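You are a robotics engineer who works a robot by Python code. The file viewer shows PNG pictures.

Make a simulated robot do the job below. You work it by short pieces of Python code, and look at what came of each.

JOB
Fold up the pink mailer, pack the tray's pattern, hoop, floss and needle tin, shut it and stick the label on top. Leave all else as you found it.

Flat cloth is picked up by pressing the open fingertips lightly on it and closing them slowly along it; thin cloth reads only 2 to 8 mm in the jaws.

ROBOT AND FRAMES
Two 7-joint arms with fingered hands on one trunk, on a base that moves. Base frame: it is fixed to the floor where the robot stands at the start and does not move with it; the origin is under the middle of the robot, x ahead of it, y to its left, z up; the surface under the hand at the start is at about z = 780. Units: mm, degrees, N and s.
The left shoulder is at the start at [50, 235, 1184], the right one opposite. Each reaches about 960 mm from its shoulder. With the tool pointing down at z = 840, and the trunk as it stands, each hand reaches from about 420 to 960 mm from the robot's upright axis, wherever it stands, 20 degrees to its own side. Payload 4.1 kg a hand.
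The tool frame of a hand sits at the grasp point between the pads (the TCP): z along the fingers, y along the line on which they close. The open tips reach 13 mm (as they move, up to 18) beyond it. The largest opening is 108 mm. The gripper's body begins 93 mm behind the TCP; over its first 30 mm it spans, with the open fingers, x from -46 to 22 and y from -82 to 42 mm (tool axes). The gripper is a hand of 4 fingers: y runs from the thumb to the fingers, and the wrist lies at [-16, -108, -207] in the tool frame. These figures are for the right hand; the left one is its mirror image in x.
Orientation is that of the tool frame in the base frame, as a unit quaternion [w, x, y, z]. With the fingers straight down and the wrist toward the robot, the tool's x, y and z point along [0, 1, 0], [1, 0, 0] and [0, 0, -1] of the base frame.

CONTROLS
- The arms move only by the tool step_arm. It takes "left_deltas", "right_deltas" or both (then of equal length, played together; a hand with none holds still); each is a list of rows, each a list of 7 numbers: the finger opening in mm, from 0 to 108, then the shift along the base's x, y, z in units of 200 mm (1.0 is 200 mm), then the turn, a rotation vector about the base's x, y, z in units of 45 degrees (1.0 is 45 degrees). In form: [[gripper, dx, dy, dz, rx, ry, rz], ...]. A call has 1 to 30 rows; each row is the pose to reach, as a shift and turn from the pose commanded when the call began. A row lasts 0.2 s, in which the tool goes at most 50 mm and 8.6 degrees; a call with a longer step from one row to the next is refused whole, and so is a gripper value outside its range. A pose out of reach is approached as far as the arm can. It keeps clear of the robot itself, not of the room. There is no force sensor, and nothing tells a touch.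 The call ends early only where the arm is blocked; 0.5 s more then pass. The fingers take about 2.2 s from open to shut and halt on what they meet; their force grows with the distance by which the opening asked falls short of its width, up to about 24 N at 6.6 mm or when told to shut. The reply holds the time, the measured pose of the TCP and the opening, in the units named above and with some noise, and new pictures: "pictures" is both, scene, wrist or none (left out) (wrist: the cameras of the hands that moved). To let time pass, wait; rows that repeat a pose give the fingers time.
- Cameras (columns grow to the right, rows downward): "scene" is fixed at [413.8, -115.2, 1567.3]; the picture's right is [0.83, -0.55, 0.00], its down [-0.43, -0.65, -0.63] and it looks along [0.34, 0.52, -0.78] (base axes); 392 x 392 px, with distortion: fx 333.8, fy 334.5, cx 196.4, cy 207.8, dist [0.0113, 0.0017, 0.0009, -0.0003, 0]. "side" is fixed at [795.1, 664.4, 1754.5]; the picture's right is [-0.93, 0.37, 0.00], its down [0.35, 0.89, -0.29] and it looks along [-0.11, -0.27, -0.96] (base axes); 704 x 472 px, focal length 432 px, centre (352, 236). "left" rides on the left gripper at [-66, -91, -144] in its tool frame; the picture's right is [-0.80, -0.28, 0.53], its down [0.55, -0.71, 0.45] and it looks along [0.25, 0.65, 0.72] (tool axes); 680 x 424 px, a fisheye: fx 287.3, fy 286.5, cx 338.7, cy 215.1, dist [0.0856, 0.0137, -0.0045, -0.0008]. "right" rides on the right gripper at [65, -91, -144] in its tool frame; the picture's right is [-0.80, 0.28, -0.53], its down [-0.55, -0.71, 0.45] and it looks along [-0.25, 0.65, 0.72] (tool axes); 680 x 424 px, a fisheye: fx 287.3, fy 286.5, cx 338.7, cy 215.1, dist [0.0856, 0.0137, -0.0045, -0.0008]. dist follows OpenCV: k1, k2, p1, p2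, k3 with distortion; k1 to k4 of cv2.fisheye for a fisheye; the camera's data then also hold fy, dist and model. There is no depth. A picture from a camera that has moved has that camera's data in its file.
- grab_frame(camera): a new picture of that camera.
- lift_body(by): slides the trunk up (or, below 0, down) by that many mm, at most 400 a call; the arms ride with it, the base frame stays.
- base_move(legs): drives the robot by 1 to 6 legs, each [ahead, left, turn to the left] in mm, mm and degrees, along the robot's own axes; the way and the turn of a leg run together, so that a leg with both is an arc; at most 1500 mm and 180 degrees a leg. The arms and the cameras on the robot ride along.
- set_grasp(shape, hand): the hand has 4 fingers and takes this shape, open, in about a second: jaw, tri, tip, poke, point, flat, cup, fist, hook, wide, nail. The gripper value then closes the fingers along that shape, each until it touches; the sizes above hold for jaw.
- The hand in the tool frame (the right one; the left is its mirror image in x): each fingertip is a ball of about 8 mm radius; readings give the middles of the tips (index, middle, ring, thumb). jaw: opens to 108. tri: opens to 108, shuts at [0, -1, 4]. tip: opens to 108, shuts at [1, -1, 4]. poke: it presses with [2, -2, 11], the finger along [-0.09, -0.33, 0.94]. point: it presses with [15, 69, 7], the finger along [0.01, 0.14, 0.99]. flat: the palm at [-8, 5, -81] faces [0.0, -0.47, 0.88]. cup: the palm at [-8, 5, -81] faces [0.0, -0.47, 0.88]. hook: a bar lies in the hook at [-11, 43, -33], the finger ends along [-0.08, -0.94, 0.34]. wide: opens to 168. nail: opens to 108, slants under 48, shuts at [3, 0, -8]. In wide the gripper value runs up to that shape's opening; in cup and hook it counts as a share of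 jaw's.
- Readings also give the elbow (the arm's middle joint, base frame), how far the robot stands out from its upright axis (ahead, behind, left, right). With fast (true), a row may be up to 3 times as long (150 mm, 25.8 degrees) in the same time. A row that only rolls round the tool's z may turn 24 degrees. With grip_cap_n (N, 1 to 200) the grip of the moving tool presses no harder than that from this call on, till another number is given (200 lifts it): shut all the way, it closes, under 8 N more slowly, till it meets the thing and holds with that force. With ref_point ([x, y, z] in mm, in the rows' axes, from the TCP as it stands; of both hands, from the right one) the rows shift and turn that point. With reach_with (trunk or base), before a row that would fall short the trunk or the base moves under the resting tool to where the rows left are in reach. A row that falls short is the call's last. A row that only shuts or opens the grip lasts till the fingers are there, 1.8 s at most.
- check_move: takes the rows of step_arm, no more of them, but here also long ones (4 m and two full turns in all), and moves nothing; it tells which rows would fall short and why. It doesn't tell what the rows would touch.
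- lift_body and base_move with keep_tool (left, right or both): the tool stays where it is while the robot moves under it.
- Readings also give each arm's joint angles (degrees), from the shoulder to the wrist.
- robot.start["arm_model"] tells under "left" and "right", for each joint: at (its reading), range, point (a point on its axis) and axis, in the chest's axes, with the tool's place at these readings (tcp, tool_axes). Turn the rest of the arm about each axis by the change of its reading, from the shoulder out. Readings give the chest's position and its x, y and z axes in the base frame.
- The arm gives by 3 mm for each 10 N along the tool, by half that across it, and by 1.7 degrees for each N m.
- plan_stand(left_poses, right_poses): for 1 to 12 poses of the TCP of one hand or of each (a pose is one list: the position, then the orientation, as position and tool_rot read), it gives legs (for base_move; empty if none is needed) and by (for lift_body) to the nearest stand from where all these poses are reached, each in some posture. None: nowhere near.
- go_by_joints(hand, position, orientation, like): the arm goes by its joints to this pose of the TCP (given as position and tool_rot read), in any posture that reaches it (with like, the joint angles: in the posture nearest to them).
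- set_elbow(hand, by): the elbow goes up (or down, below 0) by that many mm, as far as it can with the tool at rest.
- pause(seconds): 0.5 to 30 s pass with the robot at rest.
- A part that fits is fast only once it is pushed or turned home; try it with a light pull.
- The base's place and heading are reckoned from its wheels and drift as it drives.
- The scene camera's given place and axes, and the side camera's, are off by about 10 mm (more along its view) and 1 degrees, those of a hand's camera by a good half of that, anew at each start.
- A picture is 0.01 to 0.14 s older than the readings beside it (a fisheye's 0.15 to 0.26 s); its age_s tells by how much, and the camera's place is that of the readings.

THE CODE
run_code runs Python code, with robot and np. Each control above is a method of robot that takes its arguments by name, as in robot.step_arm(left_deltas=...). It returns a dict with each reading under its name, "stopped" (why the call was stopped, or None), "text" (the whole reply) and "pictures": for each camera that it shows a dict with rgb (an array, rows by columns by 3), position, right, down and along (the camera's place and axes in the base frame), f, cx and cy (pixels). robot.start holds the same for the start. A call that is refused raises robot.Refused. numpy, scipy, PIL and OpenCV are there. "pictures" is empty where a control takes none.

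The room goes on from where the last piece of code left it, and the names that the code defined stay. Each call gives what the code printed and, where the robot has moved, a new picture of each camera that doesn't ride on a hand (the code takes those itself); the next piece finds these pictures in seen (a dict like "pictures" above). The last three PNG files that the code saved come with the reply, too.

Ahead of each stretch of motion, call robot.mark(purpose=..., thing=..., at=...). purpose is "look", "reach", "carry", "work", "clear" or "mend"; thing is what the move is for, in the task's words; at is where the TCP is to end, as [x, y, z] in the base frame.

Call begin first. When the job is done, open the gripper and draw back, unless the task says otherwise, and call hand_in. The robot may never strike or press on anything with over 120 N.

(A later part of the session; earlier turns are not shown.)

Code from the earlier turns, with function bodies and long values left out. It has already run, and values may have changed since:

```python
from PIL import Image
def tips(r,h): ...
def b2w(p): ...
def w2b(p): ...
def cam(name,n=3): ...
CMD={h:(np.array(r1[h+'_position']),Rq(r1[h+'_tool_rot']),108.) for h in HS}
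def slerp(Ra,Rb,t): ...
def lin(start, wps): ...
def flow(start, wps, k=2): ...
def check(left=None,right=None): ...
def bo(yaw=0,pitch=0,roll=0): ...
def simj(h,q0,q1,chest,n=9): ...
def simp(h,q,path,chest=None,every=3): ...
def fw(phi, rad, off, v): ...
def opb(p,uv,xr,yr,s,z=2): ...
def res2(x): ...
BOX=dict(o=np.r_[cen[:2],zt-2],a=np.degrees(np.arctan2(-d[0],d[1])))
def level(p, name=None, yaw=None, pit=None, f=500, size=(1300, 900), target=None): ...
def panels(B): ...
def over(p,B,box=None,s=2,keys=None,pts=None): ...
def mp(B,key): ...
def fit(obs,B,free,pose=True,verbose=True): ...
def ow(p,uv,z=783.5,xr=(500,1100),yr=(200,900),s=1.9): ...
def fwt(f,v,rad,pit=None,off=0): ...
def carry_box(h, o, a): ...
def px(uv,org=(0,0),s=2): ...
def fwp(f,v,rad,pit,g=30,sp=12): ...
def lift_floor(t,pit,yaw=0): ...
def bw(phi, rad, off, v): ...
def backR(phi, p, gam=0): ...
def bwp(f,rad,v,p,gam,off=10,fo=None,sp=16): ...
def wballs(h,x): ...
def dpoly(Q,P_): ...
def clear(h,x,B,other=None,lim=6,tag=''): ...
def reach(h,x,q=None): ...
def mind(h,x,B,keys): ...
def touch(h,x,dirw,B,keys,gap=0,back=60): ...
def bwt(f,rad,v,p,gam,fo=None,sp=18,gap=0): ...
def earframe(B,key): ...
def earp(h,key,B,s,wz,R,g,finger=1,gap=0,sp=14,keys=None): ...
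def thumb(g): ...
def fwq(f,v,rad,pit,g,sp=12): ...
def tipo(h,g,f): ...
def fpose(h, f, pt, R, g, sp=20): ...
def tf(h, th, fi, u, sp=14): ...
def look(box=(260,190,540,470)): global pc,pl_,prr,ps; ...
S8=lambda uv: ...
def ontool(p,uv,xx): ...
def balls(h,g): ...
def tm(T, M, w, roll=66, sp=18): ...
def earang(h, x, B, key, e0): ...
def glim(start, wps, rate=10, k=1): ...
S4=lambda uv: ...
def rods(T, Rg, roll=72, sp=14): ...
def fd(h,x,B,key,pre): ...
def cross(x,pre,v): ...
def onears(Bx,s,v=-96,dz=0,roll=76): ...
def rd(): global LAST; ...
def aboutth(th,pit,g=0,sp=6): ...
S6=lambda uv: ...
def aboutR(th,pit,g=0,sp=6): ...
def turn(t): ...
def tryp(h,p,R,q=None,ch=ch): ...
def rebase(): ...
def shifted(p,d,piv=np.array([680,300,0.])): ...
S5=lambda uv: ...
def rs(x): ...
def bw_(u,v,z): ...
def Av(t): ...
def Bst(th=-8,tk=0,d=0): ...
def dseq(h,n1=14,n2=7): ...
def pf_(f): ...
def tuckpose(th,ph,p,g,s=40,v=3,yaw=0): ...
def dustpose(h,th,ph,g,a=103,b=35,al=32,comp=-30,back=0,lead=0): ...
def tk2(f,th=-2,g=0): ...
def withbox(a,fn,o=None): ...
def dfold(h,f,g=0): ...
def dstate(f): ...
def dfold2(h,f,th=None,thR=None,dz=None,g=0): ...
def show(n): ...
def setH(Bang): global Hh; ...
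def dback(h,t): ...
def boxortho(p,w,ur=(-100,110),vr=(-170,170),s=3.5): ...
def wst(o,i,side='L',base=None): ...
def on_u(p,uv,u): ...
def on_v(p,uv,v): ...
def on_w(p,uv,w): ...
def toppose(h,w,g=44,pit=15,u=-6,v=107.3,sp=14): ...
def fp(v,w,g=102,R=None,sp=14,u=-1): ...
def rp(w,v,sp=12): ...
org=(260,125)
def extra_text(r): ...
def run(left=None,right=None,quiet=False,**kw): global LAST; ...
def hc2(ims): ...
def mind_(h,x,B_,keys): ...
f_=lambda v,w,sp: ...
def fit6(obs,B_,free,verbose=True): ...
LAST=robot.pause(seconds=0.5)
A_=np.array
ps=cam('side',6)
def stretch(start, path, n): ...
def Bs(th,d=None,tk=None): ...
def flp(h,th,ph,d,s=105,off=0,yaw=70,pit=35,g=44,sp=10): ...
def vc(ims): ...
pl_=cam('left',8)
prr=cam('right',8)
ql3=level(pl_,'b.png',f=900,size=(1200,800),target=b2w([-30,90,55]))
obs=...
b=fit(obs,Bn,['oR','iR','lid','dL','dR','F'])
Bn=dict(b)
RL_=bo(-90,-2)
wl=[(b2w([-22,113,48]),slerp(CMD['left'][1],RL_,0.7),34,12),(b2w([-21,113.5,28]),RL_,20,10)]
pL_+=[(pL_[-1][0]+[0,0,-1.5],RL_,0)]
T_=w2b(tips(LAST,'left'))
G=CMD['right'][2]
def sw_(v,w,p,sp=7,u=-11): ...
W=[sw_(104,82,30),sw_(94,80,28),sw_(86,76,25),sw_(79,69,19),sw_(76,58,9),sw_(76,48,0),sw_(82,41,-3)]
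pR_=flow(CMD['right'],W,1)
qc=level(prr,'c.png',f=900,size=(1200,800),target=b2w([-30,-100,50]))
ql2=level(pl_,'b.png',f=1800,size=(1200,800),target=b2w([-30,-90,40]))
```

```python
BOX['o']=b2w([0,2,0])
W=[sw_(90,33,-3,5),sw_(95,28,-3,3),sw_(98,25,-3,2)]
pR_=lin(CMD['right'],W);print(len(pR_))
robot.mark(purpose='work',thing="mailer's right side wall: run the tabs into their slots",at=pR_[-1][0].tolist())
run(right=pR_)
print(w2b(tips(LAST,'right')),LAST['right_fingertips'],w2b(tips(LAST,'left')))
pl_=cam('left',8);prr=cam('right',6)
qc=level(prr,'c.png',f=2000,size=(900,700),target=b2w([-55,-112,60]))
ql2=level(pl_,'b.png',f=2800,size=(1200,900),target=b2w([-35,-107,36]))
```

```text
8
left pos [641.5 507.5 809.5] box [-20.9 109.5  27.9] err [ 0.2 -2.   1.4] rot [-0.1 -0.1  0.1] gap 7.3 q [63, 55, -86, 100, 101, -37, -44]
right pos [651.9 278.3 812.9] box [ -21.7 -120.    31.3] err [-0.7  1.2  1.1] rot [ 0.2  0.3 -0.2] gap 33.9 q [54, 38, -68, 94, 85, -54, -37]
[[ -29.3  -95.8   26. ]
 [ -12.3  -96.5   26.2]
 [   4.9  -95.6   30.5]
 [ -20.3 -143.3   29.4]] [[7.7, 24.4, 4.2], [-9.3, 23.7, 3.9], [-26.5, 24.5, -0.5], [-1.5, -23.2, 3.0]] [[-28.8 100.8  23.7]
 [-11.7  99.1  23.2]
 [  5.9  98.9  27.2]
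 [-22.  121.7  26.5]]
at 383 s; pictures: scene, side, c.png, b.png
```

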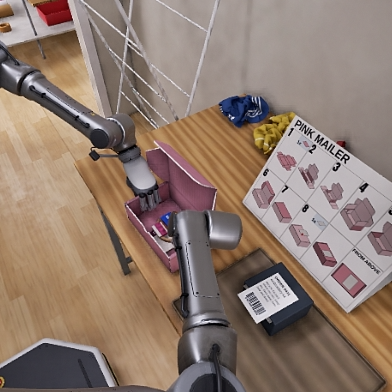

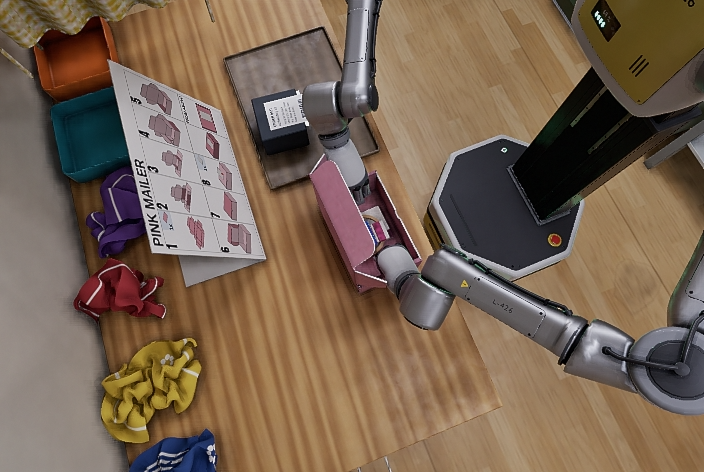

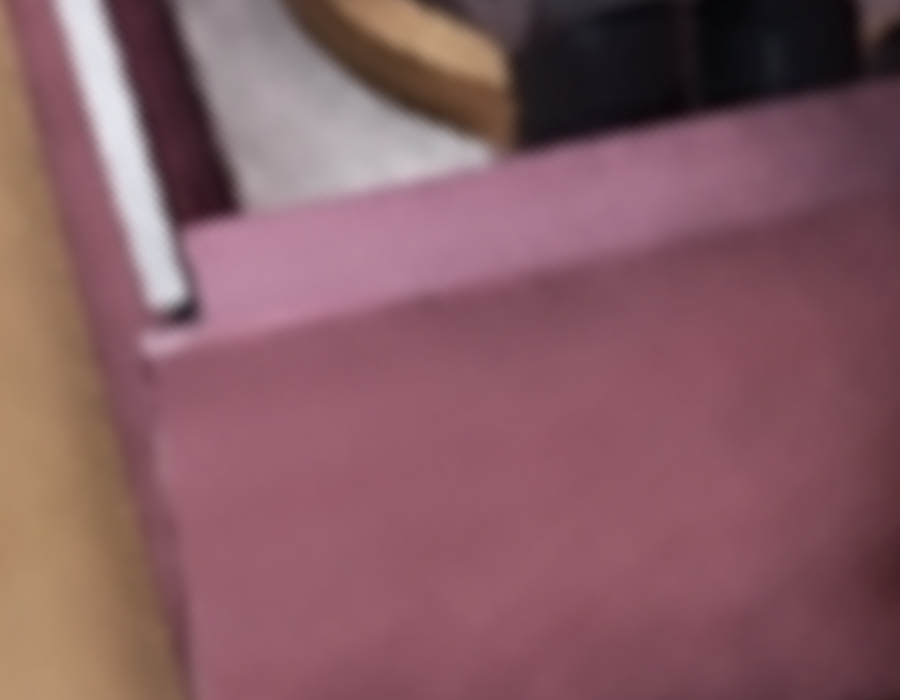

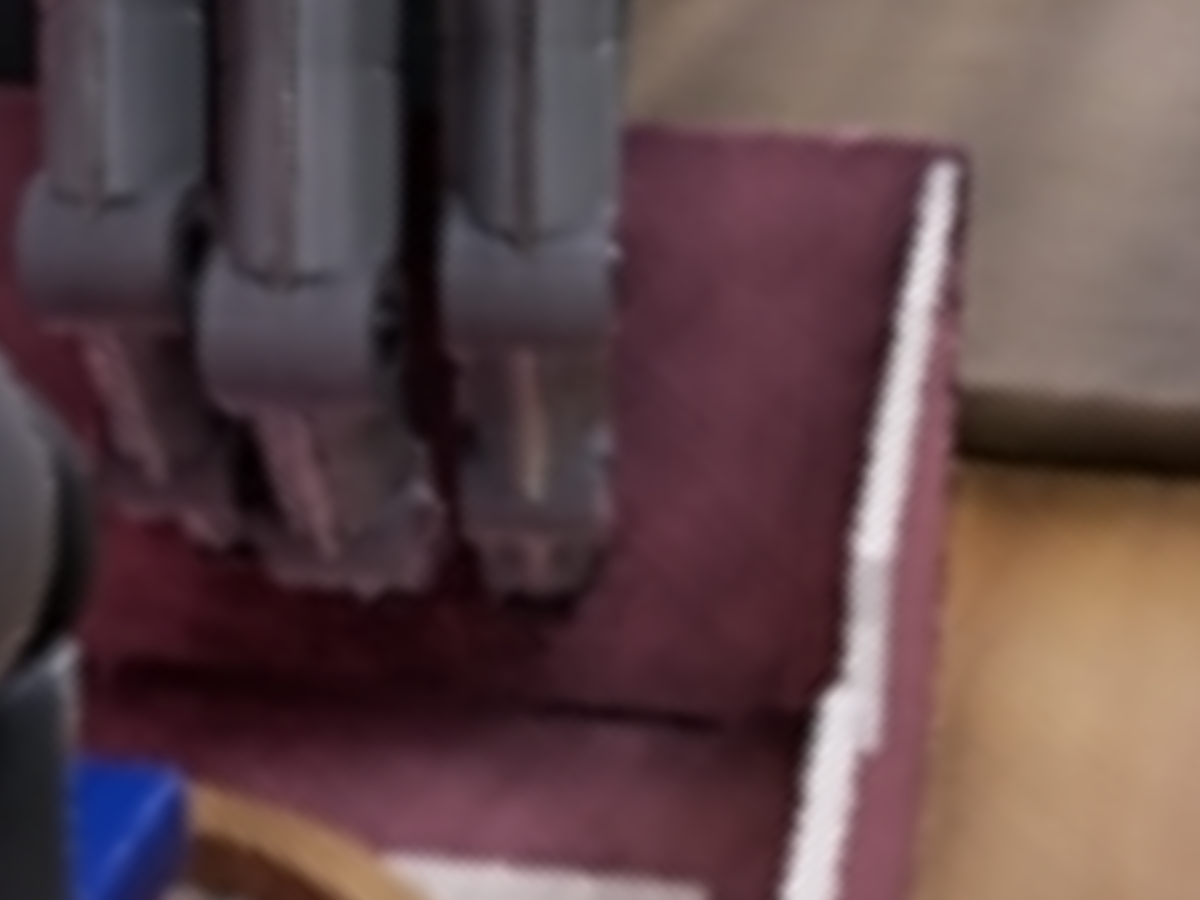

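```python
def wallviews():
    a_=cam('left',6);b_=cam('right',4)
    return (Image.fromarray(level(a_,None,f=2800,size=(430,760),target=b2w([-55,-107,38]))['rgb']),Image.fromarray(level(b_,None,f=2000,size=(430,330),target=b2w([-62,-112,72]))['rgb']))
V_=[wallviews()]
for v_,w_ in [(100.3,22),(102,19.5)]:
    run(right=lin(CMD['right'],[sw_(v_,w_,-3,1.6)]))
    print(w2b(tips(LAST,'right'))[:3].mean(0),w2b(tips(LAST,'left'))[:3].mean(0))
    V_.append(wallviews())
    break
vc([hc2([v[0] for v in V_]),hc2([v[1] for v in V_])]).save('a.png')
```

```text
left pos [641.5 507.5 809.5] box [-20.9 109.5  27.9] err [ 0.2 -2.   1.4] rot [-0.1 -0.1  0.1] gap 7.3 q [63, 55, -86, 100, 101, -37, -44]
right pos [652.4 276.9 811.2] box [ -21.3 -121.4   29.6] err [-0.4  2.1  2.4] rot [ 0.4  0.3 -0.2] gap 32.5 q [54, 38, -68, 94, 85, -54, -37]
[-12.2 -97.7  25.4] [-11.5  99.6  24.7]
at 384 s; pictures: scene, side, a.png
```

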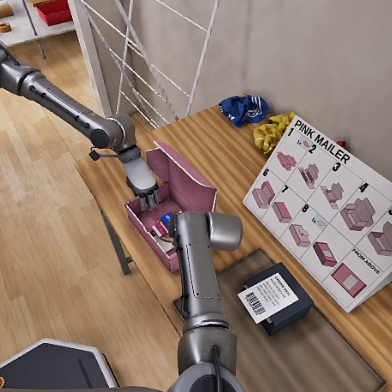

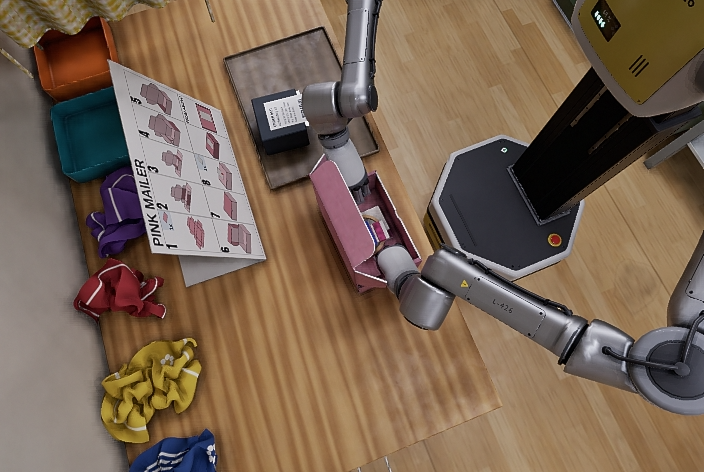

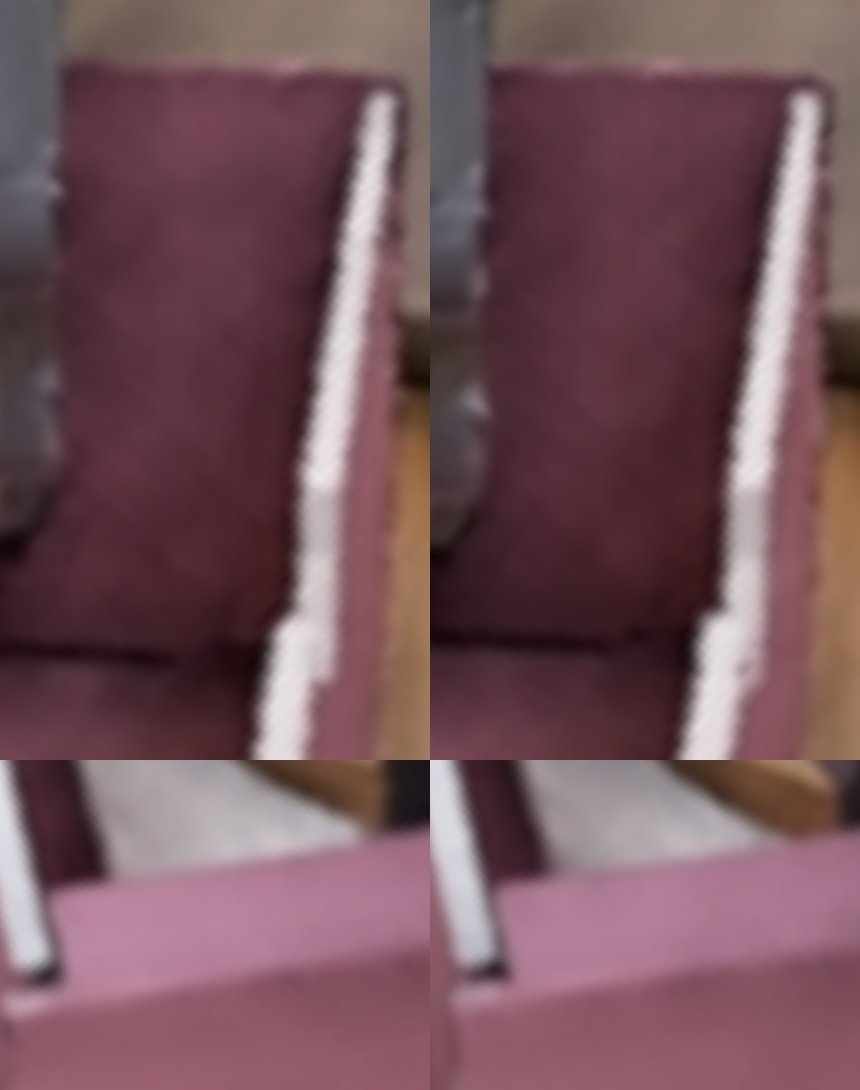

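```python
run(right=lin(CMD['right'],[sw_(102.3,18,-3,1.6)]))
print(w2b(tips(LAST,'right'))[:3].mean(0),w2b(tips(LAST,'left'))[:3].mean(0))
V_.append(wallviews())
vc([hc2([v[0] for v in V_]),hc2([v[1] for v in V_])]).save('a.png')
```

```text
left pos [641.6 507.5 809.5] box [-20.8 109.4  27.9] err [ 0.3 -2.   1.4] rot [-0.1 -0.1  0.1] gap 7.3 q [63, 55, -86, 100, 101, -37, -44]
right pos [652.1 273.1 807.4] box [ -21.7 -125.2   25.8] err [-0.8  0.3  2.6] rot [ 0.4  0.3 -0.2] gap 32.5 q [54, 38, -68, 94, 85, -54, -38]
[ -12.3 -101.    22. ] [-11.4  99.6  24.7]
at 385 s; pictures: scene, side, a.png
```

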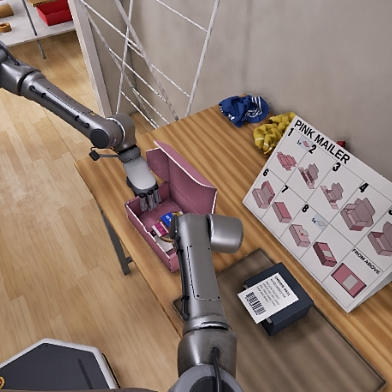

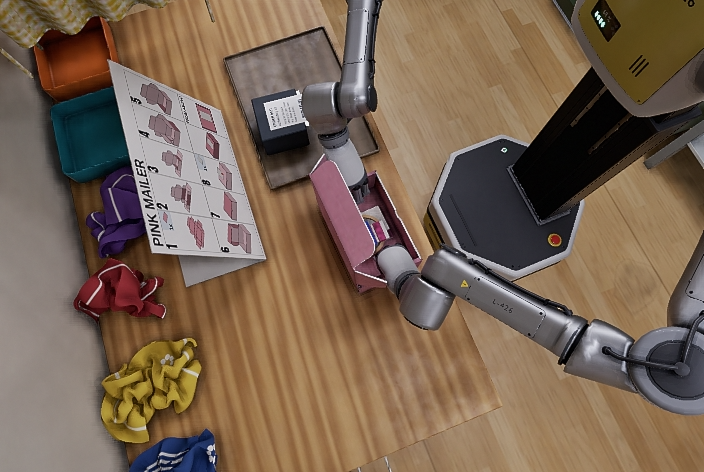

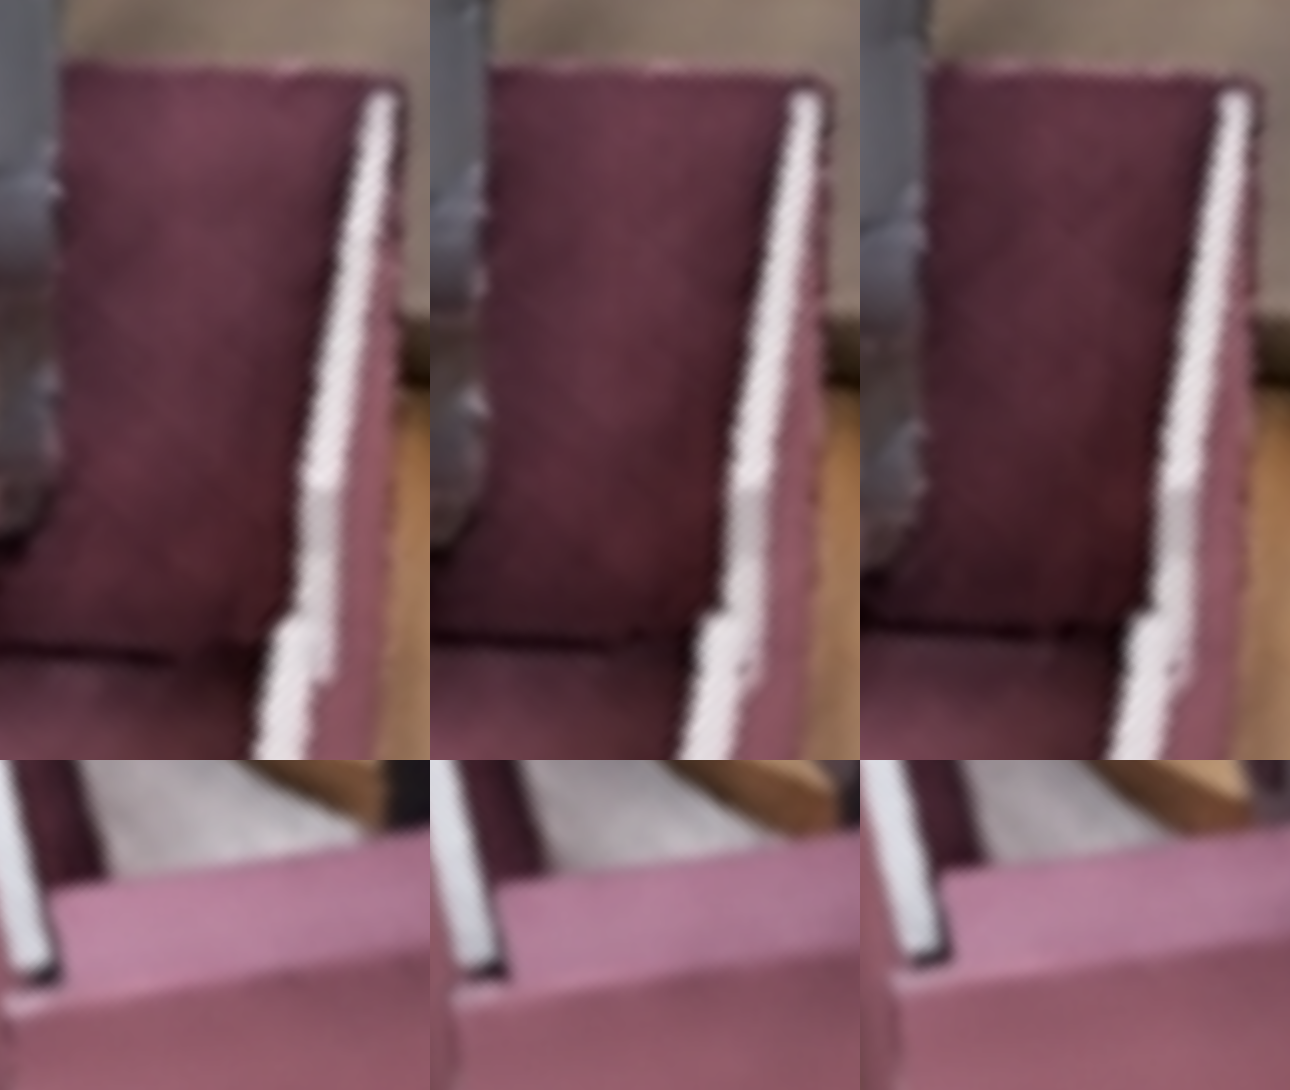

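```python
run(right=lin(CMD['right'],[sw_(103.6,12.5,-3,1.9)]))
print(w2b(tips(LAST,'right')),w2b(tips(LAST,'left'))[:3].mean(0))
V_.append(wallviews())
vc([hc2([v[0] for v in V_[1:]]),hc2([v[1] for v in V_[1:]])]).save('a.png')
```

```text
left pos [641.5 507.4 809.5] box [-20.9 109.4  27.9] err [ 0.2 -2.1  1.4] rot [-0.1 -0.1  0.1] gap 7.3 q [63, 55, -86, 100, 101, -37, -44]
right pos [651.3 272.8 801.9] box [ -22.6 -125.4   20.3] err [-1.6  1.3  2.6] rot [ 0.4  0.3 -0.2] gap 32.5 q [54, 38, -68, 93, 85, -54, -38]
[[ -31.  -100.7   15.1]
 [ -12.2 -101.9   14.9]
 [   4.  -101.    19.5]
 [ -21.1 -148.8   18.4]] [-11.3  99.8  24.9]
at 386 s; pictures: scene, side, a.png
```

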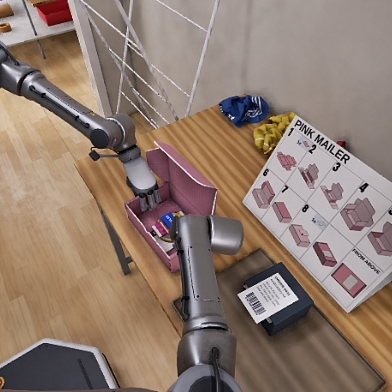

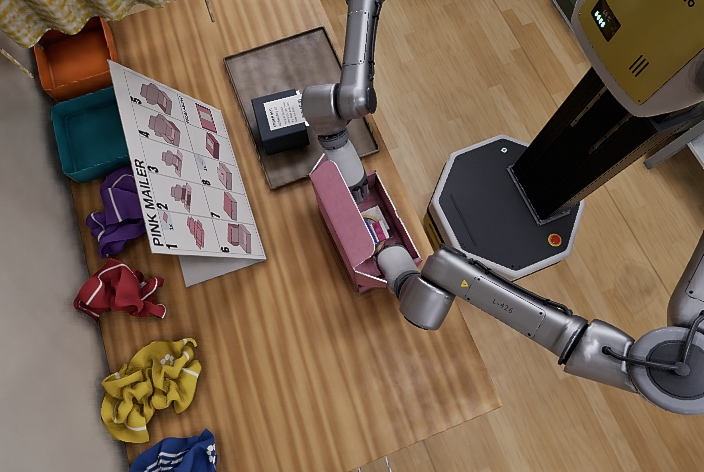

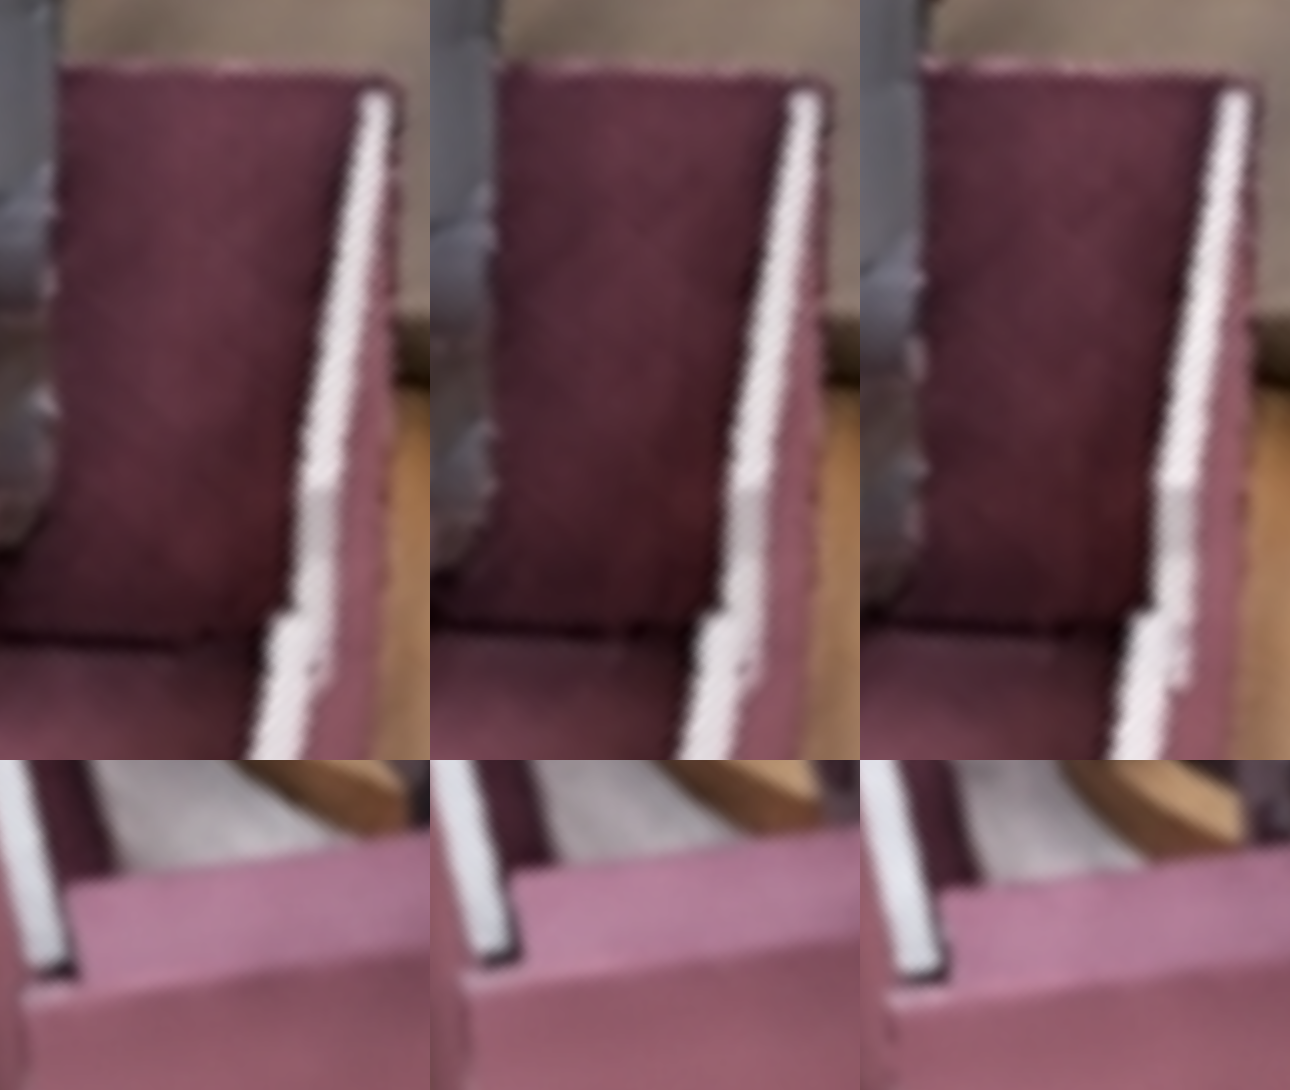

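```python
run(right=lin(CMD['right'],[sw_(106,11.5,-3,1.3)]))
print(w2b(tips(LAST,'right')),w2b(tips(LAST,'left'))[:3].mean(0))
V_.append(wallviews())
vc([hc2([v[0] for v in V_[2:]]),hc2([v[1] for v in V_[2:]])]).save('a.png')
pl_=cam('left',12)
im=level(pl_,None,f=4200,size=(1300,420),target=b2w([-25,-107,4]))['rgb'].astype(float)
Image.fromarray(np.clip(im*2.2,0,255).astype(np.uint8)).save('b.png')
```

```text
left pos [641.5 507.3 809.5] box [-20.9 109.3  27.9] err [ 0.2 -2.2  1.4] rot [-0.1 -0.1  0.1] gap 7.3 q [63, 55, -86, 100, 101, -37, -44]
right pos [652.1 270.5 799.4] box [ -21.9 -127.8   17.8] err [-0.9  1.4  1.1] rot [ 0.4  0.3 -0.2] gap 33.6 q [53, 38, -68, 93, 85, -54, -38]
[[ -30.3 -103.1   12.6]
 [ -11.5 -104.2   12.4]
 [   4.7 -103.4   17. ]
 [ -20.4 -151.1   15.9]] [-11.7  99.8  25.1]
at 387 s; pictures: scene, side, a.png, b.png
```

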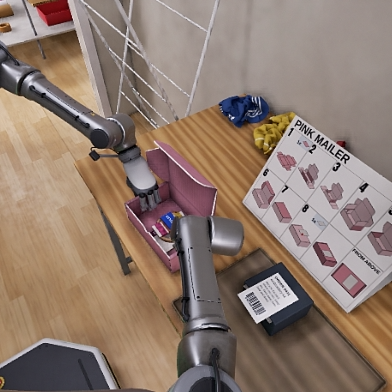

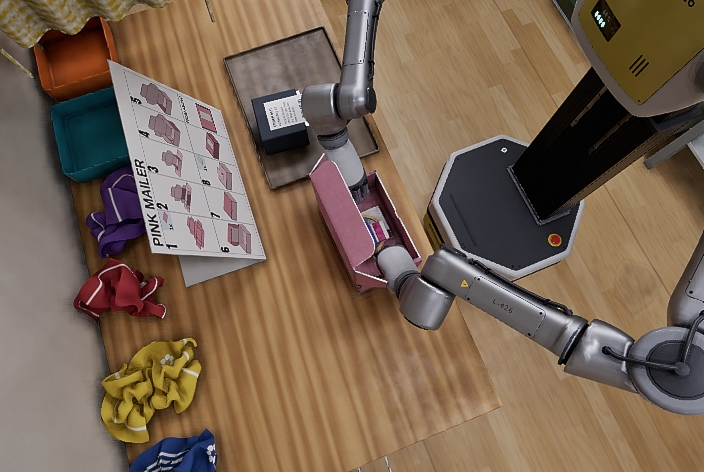

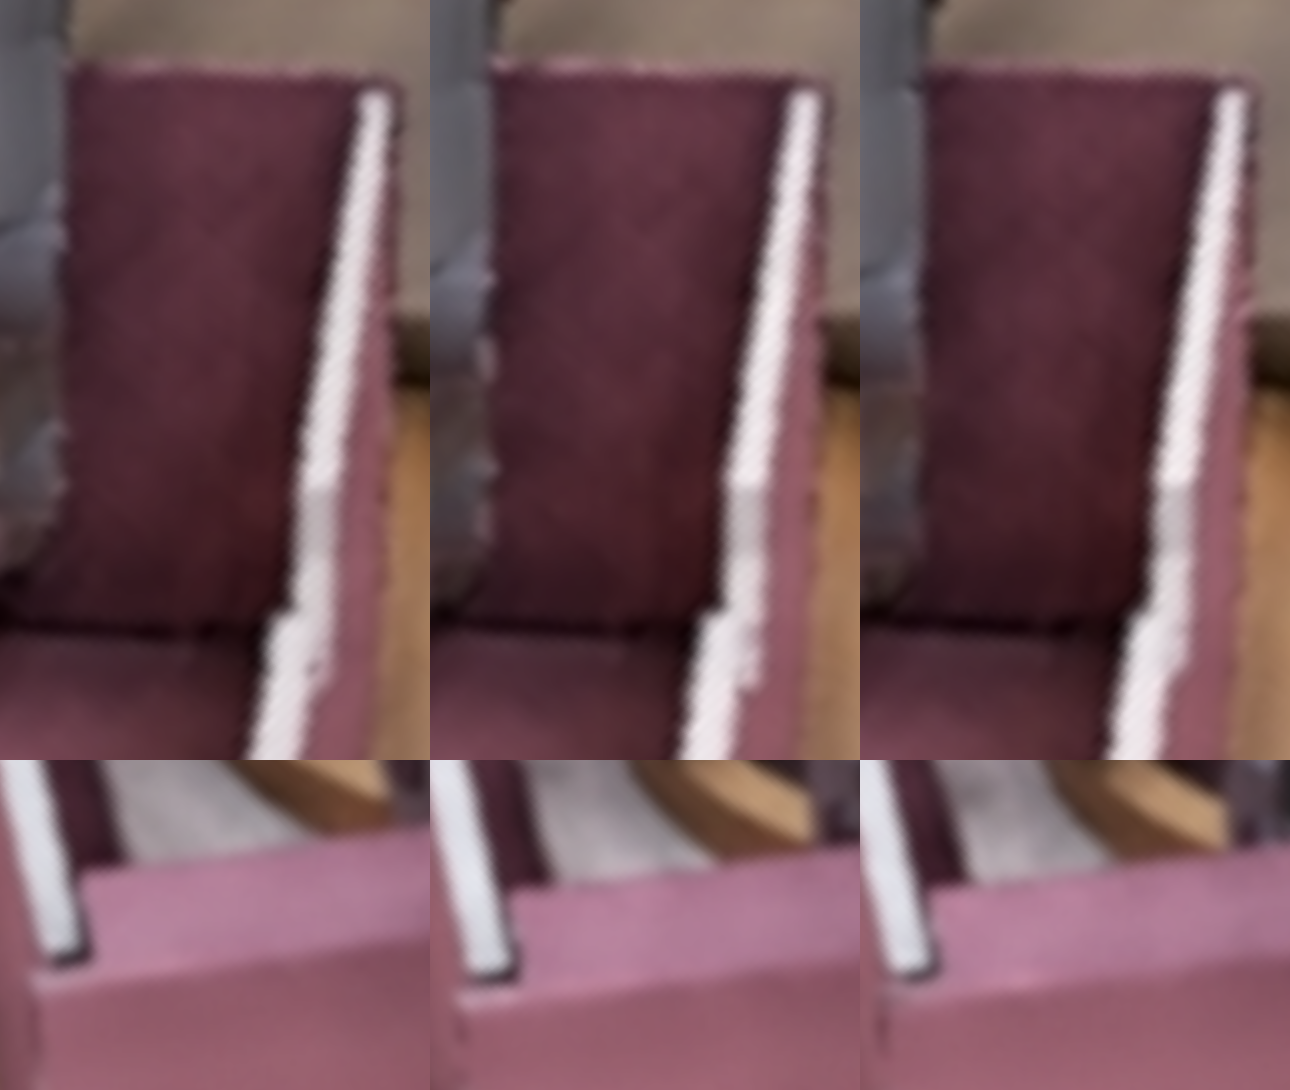

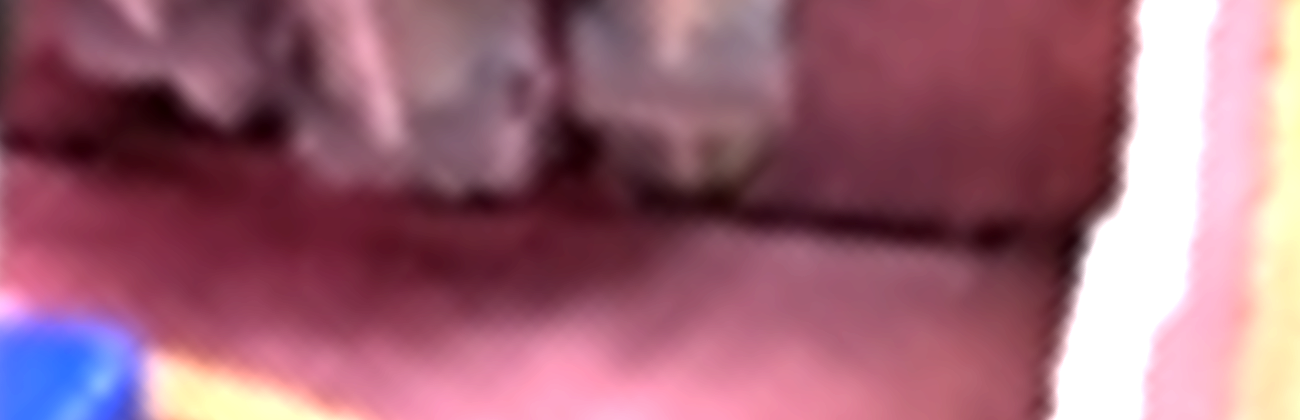

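```python
Bn=wst(90,180,'R',dict(Bn,dL=50,dR=50))
xr=(b2w([-21,-112.5,19]),bo(90,-3),6)
print(w2b(CMD['right'][0]))
def hand_d(x,y,h='left'):
    Q,r,nm=wballs(h,x);Q2,r2,nm2=wballs('right' if h=='left' else 'left',y);D=np.linalg.norm(Q[:,None]-Q2[None],axis=2)-r[:,None]-r2[None];i,j=np.unravel_index(D.argmin(),D.shape);return nm[i],nm2[j],round(D[i,j])
for yaw,pit,roll,g in [(0,15,0,80),(0,20,0,70),(-20,20,0,70),(15,20,0,70),(0,25,0,60),(-20,25,0,60),(-30,25,-10,60),(0,20,8,60),(0,20,-8,60),(20,20,0,60)]:
    x=fpose('left','i',[-62,-112,81],bo(yaw,pit,roll),g)
    T_=np.round(w2b(x[0]+np.array([tipo('left',g,k) for k in 'mrt'])@x[1].T)).tolist()
    print((yaw,pit,roll,g),hand_d(x,xr),mind_('left',x,Bn,['F']),T_)
    simp('left',np.array(LAST['left_joint angles']),lin(CMD['left'],[(CMD['left'][0]+[0,0,80],CMD['left'][1],40,30),(x[0]+[0,0,30],x[1],g,30),x]),every=1000)
```

```text
[ -21.  -129.2   16.7]
(0, 15, 0, 80) ('m2', 'palm', 6) {'F': (4, 'itip')} [[-62.0, -93.0, 81.0], [-62.0, -75.0, 85.0], [-154.0, -98.0, 58.0]]
0 [62, 57, -82, 101, 100, -40, -42] e0.000 mg 43 elbow [ 424.5  820.5 1195.3]
16 [22, 8, -64, 108, -27, -93, 70] e0.000 mg 22 elbow [283.3 587.3 903.2]
(0, 20, 0, 70) ('m2', 'palm', 6) {'F': (4, 'itip')} [[-62.0, -93.0, 81.0], [-62.0, -75.0, 85.0], [-142.0, -98.0, 53.0]]
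0 [62, 57, -82, 101, 100, -40, -42] e0.000 mg 43 elbow [ 424.5  820.5 1195.3]
16 [17, 6, -62, 106, -36, -87, 68] e0.000 mg 28 elbow [255.  579.2 892.1]
(-20, 20, 0, 70) ('r2', 'palm', -2) {'F': (4, 'itip')} [[-55.0, -94.0, 81.0], [-50.0, -77.0, 85.0], [-133.0, -72.0, 53.0]]
0 [62, 57, -82, 101, 100, -40, -42] e0.000 mg 43 elbow [ 424.5  820.5 1195.3]
14 [21, 20, -65, 114, -21, -72, 62] e0.000 mg 30 elbow [284.9 667.2 916.8]
(15, 20, 0, 70) ('m2', 'palm', 11) {'F': (1, 'mtip')} [[-67.0, -94.0, 81.0], [-72.0, -76.0, 85.0], [-143.0, -120.0, 53.0]]
0 [62, 57, -82, 101, 100, -40, -42] e0.000 mg 43 elbow [ 424.5  820.5 1195.3]
18 [14, -6, -58, 96, -47, -93, 71] e0.000 mg 17 elbow [229.  504.1 890.3]
(0, 25, 0, 60) ('m2', 'palm', 6) {'F': (4, 'mtip')} [[-62.0, -93.0, 81.0], [-63.0, -75.0, 85.0], [-130.0, -99.0, 50.0]]
0 [62, 57, -82, 101, 100, -40, -42] e0.000 mg 43 elbow [ 424.5  820.5 1195.3]
16 [14, 5, -62, 103, -43, -81, 69] e0.000 mg 28 elbow [236.1 576.4 886.1]
(-20, 25, 0, 60) ('r2', 'palm', -2) {'F': (4, 'itip')} [[-56.0, -94.0, 81.0], [-50.0, -77.0, 85.0], [-122.0, -76.0, 50.0]]
0 [62, 57, -82, 101, 100, -40, -42] e0.000 mg 43 elbow [ 424.5  820.5 1195.3]
14 [16, 18, -62, 112, -28, -66, 60] e0.000 mg 32 elbow [254.3 657.9 902.2]
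(-30, 25, -10, 60) ('r2', 'i0', -7) {'F': (4, 'itip')} [[-53.0, -96.0, 78.0], [-44.0, -79.0, 79.0], [-118.0, -71.0, 48.0]]
0 [62, 57, -82, 101, 100, -40, -42] e0.000 mg 43 elbow [ 424.5  820.5 1195.3]
13 [14, 23, -56, 114, -13, -50, 55] e0.000 mg 30 elbow [243.6 691.8 908.6]
(0, 20, 8, 60) ('m1', 'palm', 4) {'F': (4, 'itip')} [[-62.0, -93.0, 84.0], [-62.0, -76.0, 90.0], [-133.0, -96.0, 58.0]]
0 [62, 57, -82, 101, 100, -40, -42] e0.000 mg 43 elbow [ 424.5  820.5 1195.3]
16 [20, 4, -63, 103, -37, -91, 62] e0.000 mg 24 elbow [268.7 562.8 897. ]
(0, 20, -8, 60) ('m1', 'palm', 3) {'F': (3, 'mtip')} [[-62.0, -93.0, 78.0], [-62.0, -75.0, 80.0], [-133.0, -103.0, 55.0]]
0 [62, 57, -82, 101, 100, -40, -42] e0.000 mg 43 elbow [ 424.5  820.5 1195.3]
16 [16, 8, -61, 108, -34, -81, 73] e0.000 mg 31 elbow [248.  595.2 890.5]
(20, 20, 0, 60) ('m1', 'palm', 11) {'F': (0, 'mtip')} [[-68.0, -94.0, 81.0], [-75.0, -77.0, 85.0], [-133.0, -124.0, 56.0]]
0 [62, 57, -82, 101, 100, -40, -42] e0.000 mg 43 elbow [ 424.5  820.5 1195.3]
18 [14, -9, -56, 92, -50, -95, 74] e0.001 mg 14 elbow [230.5 484.1 894.9]
at 387 s; pictures: none, as the robot has not moved
```

```python
robot.mark(purpose='work',thing="mailer's right side wall: ease off to try the tabs",at=sw_(95,11.5,-3)[0].tolist())
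run(right=lin(CMD['right'],[sw_(100,11.3,-3,1.6),sw_(95,11.3,-3,2.6)]))
print(w2b(tips(LAST,'right')),w2b(tips(LAST,'left'))[:3].mean(0))
V_.append(wallviews())
vc([hc2([v[0] for v in (V_[0],V_[4],V_[5])]),hc2([v[1] for v in (V_[0],V_[4],V_[5])])]).save('a.png')
pl_=cam('left',12)
im=level(pl_,None,f=4200,size=(1300,420),target=b2w([-25,-107,4]))['rgb'].astype(float)
Image.fromarray(np.clip(im*2.2,0,255).astype(np.uint8)).save('b.png')
```

```text
left pos [641.6 507.3 809.7] box [-20.8 109.2  28.1] err [ 0.3 -2.2  1.6] rot [-0.1 -0.1  0.1] gap 6.3 q [63, 55, -86, 100, 101, -37, -43]
right pos [649.9 281.6 801. ] box [ -23.5 -116.6   19.4] err [-2.6  1.5  2.9] rot [ 0.2  0.3 -0.2] gap 32.8 q [54, 37, -68, 93, 84, -54, -37]
[[ -31.5  -92.3   13.4]
 [ -13.2  -93.1   13.9]
 [   3.   -92.2   18.6]
 [ -22.1 -139.9   17.5]] [-11.4  99.8  25.4]
at 390 s; pictures: scene, side, a.png, b.png
```

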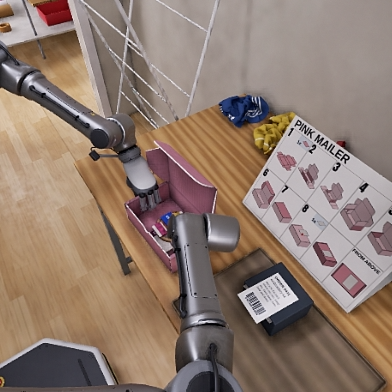

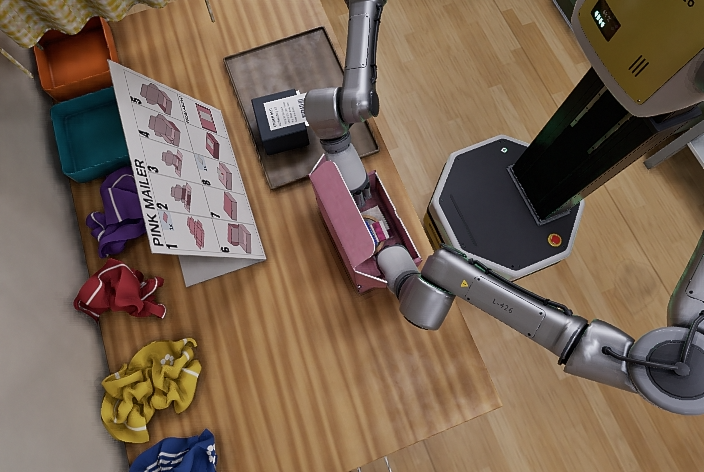

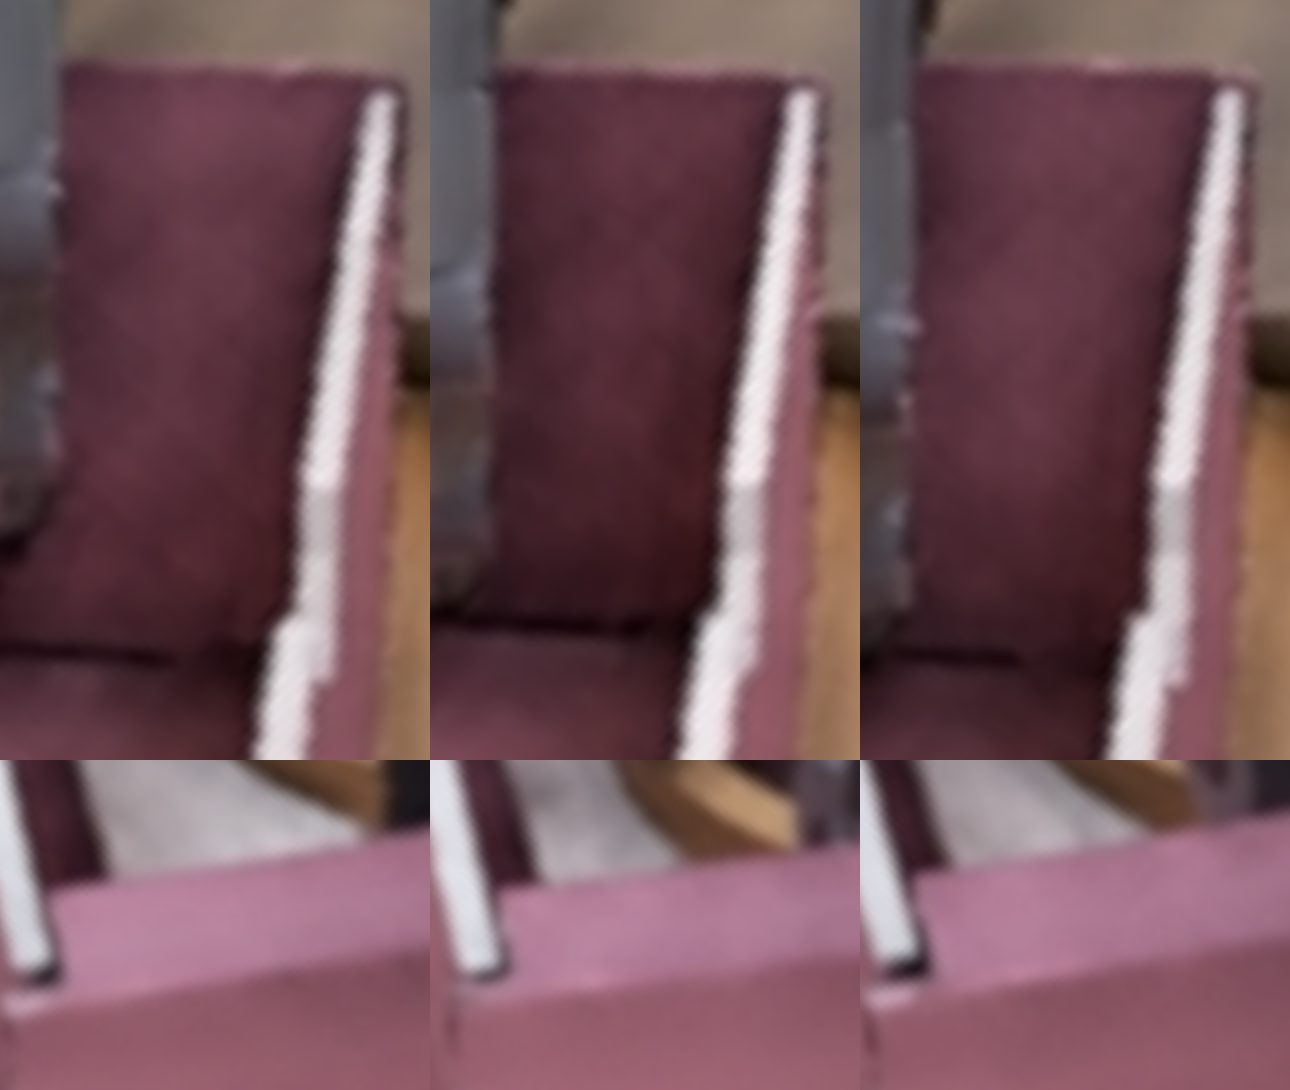

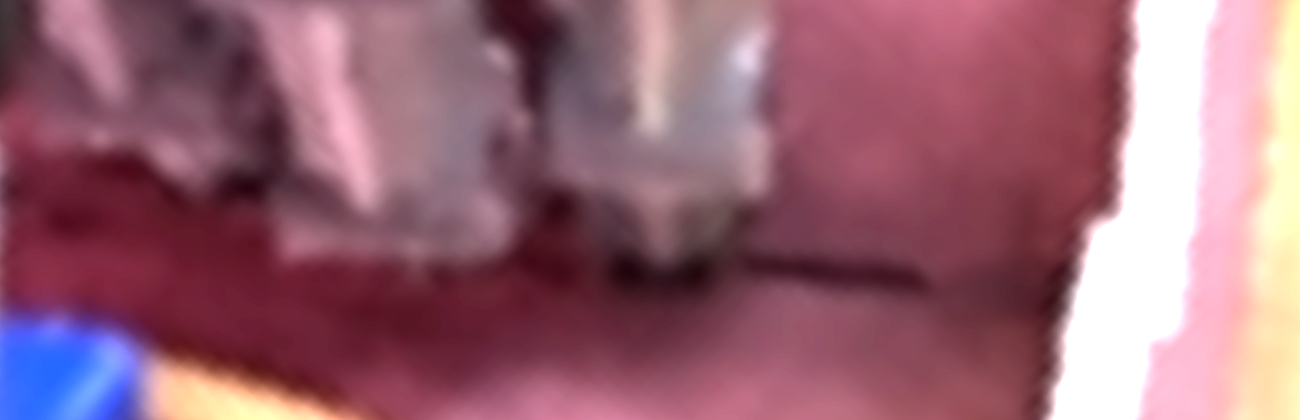

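```python
RQ=bo(90,-3)
xr=(b2w([-21,-110.5,17.5]),RQ,16)
pR_=lin(CMD['right'],[(xr[0],RQ,16,2.5)])
RT=bo(0,20);GT=70
lt=lambda w,v=-112,u=-62,sp=10:fpose('left','i',[u,v,w],RT,GT,sp)
c0=CMD['left']
hold=[c0]*2+[(c0[0],c0[1],22),(c0[0]+[0,0,1],c0[1],32)]
w1=(b2w([-26,110,70]),slerp(c0[1],RT,0.03),40,22)
w2=(b2w([-45,90,112]),slerp(c0[1],RT,0.2),50,22)
w3=(b2w([-95,-10,118]),slerp(c0[1],RT,0.72),62,26)
w4=lt(104,v=-105,u=-72,sp=24)
pL_=hold+glim(hold[-1],[w1,w2,w3,w4,lt(92,sp=8)],10,1)
for i,x in enumerate(pL_[3:]): print(i,np.round(w2b(x[0]+x[1]@tipo('left',x[2],'i'))),np.round(w2b(x[0]+x[1]@tipo('left',x[2],'t'))),hand_d(x,xr),mind_('left',x,Bn,['F','oL','dL','tuck']))
check(left=pL_,right=pR_)
simp('left',np.array(LAST['left_joint angles']),pL_,every=3)
```

```text
0 [-30.  88.  23.] [-19. 136.  25.] ('m1', 'm1', 100) {'F': (32, 'i1'), 'oL': (11, 'ttip'), 'dL': (2, 'palm'), 'tuck': (62, 'wrist')}
1 [-32.  85.  44.] [-22. 137.  47.] ('m1', 'm1', 103) {'F': (31, 'i1'), 'oL': (12, 'ttip'), 'dL': (6, 'palm'), 'tuck': (61, 'flange')}
2 [-35.  81.  63.] [-26. 137.  66.] ('m1', 'm0', 107) {'F': (28, 'i2'), 'oL': (12, 'ttip'), 'dL': (12, 'palm'), 'tuck': (57, 'flange')}
3 [-37.  73.  80.] [-34. 133.  81.] ('m1', 'm0', 108) {'F': (27, 'itip'), 'oL': (10, 'ttip'), 'dL': (25, 'palm'), 'tuck': (54, 'palm')}
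4 [-41.  65.  94.] [-43. 128.  95.] ('m1', 'm0', 108) {'F': (29, 'itip'), 'oL': (15, 'ttip'), 'dL': (41, 'palm'), 'tuck': (51, 'palm')}
5 [-44.  54. 105.] [-52. 120. 105.] ('m1', 'palm', 105) {'F': (30, 'ttip'), 'oL': (23, 'ttip'), 'dL': (55, 'palm'), 'tuck': (51, 'palm')}
6 [-47.  39. 111.] [-65. 105. 108.] ('i2', 'i0', 96) {'F': (27, 'ttip'), 'oL': (27, 'ttip'), 'dL': (72, 'palm'), 'tuck': (56, 'palm')}
7 [-50.  23. 113.] [-77.  88. 108.] ('i2', 'i0', 82) {'F': (27, 'ttip'), 'oL': (36, 'ttip'), 'dL': (89, 'palm'), 'tuck': (63, 'palm')}
8 [-53.   8. 115.] [-90.  69. 107.] ('i2', 'i0', 70) {'F': (30, 'ttip'), 'oL': (51, 'ttip'), 'dL': (106, 'palm'), 'tuck': (72, 'palm')}
9 [-57.  -7. 118.] [-103.   50.  107.] ('itip', 'i0', 59) {'F': (37, 'ttip'), 'oL': (70, 'ttip'), 'dL': (123, 'palm'), 'tuck': (82, 'palm')}
10 [-61. -21. 120.] [-115.   31.  106.] ('itip', 'i0', 49) {'F': (40, 'itip'), 'oL': (91, 'ttip'), 'dL': (139, 'rtip'), 'tuck': (92, 'r0')}
11 [-64. -36. 121.] [-125.    9.  104.] ('itip', 'palm', 39) {'F': (40, 'itip'), 'oL': (114, 'ttip'), 'dL': (152, 'r2'), 'tuck': (100, 'r0')}
12 [-66. -53. 118.] [-133.  -15.   98.] ('itip', 'palm', 27) {'F': (37, 'itip'), 'oL': (134, 'rtip'), 'dL': (168, 'r2'), 'tuck': (109, 'r1')}
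13 [-67. -71. 113.] [-140.  -40.   91.] ('itip', 'palm', 19) {'F': (32, 'itip'), 'oL': (148, 'rtip'), 'dL': (184, 'r2'), 'tuck': (117, 'm1')}
14 [-69. -88. 109.] [-146.  -66.   84.] ('itip', 'palm', 18) {'F': (27, 'itip'), 'oL': (163, 'rtip'), 'dL': (200, 'r2'), 'tuck': (125, 'm1')}
15 [ -70. -100.  105.] [-150.  -87.   77.] ('m2', 'palm', 17) {'F': (23, 'itip'), 'oL': (174, 'rtip'), 'dL': (212, 'r2'), 'tuck': (131, 'm1')}
16 [ -69. -107.  100.] [-149.  -94.   72.] ('m2', 'palm', 13) {'F': (19, 'itip'), 'oL': (180, 'rtip'), 'dL': (217, 'r2'), 'tuck': (134, 'm1')}
17 [ -65. -110.   96.] [-145.  -96.   68.] ('m2', 'palm', 9) {'F': (16, 'itip'), 'oL': (182, 'rtip'), 'dL': (216, 'r2'), 'tuck': (135, 'm1')}
18 [ -62. -112.   92.] [-142.  -98.   64.] ('m2', 'palm', 6) {'F': (13, 'itip'), 'oL': (183, 'rtip'), 'dL': (216, 'r2'), 'tuck': (135, 'm1')}
22 rows: every row is in reach
left fingertips at the last pose, as now bent (base frame): [[580.0, 281.0, 864.0], [579.0, 300.0, 865.0], [578.0, 317.0, 869.0], [560.0, 288.0, 858.0]]
right fingertips at the last pose, as now bent (base frame): [[641.0, 312.0, 795.0], [659.0, 313.0, 796.0], [676.0, 314.0, 800.0], [654.0, 264.0, 799.0]]
0 [60, 55, -83, 99, 100, -39, -44] e0.000 mg 45 elbow [ 425.4  814.2 1178.6]
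3 [56, 54, -76, 99, 96, -43, -43] e0.000 mg 45 elbow [ 414.4  818.2 1157.3]
6 [54, 60, -72, 111, 85, -42, -25] e0.000 mg 33 elbow [ 393.6  845.  1173.5]
9 [45, 60, -67, 123, 51, -43, 15] e0.000 mg 21 elbow [ 362.5  858.1 1139.2]
12 [32, 47, -61, 129, 15, -63, 46] e0.000 mg 15 elbow [ 334.7  812.6 1035.3]
15 [26, 28, -64, 126, -12, -83, 60] e0.000 mg 18 elbow [313.5 713.4 948.5]
18 [18, 8, -63, 111, -34, -91, 66] e0.000 mg 24 elbow [262.1 588.6 894.8]
21 [15, 3, -59, 107, -38, -85, 63] e0.001 mg 26 elbow [238.2 562.2 886.7]
at 390 s; pictures: scene, side
```

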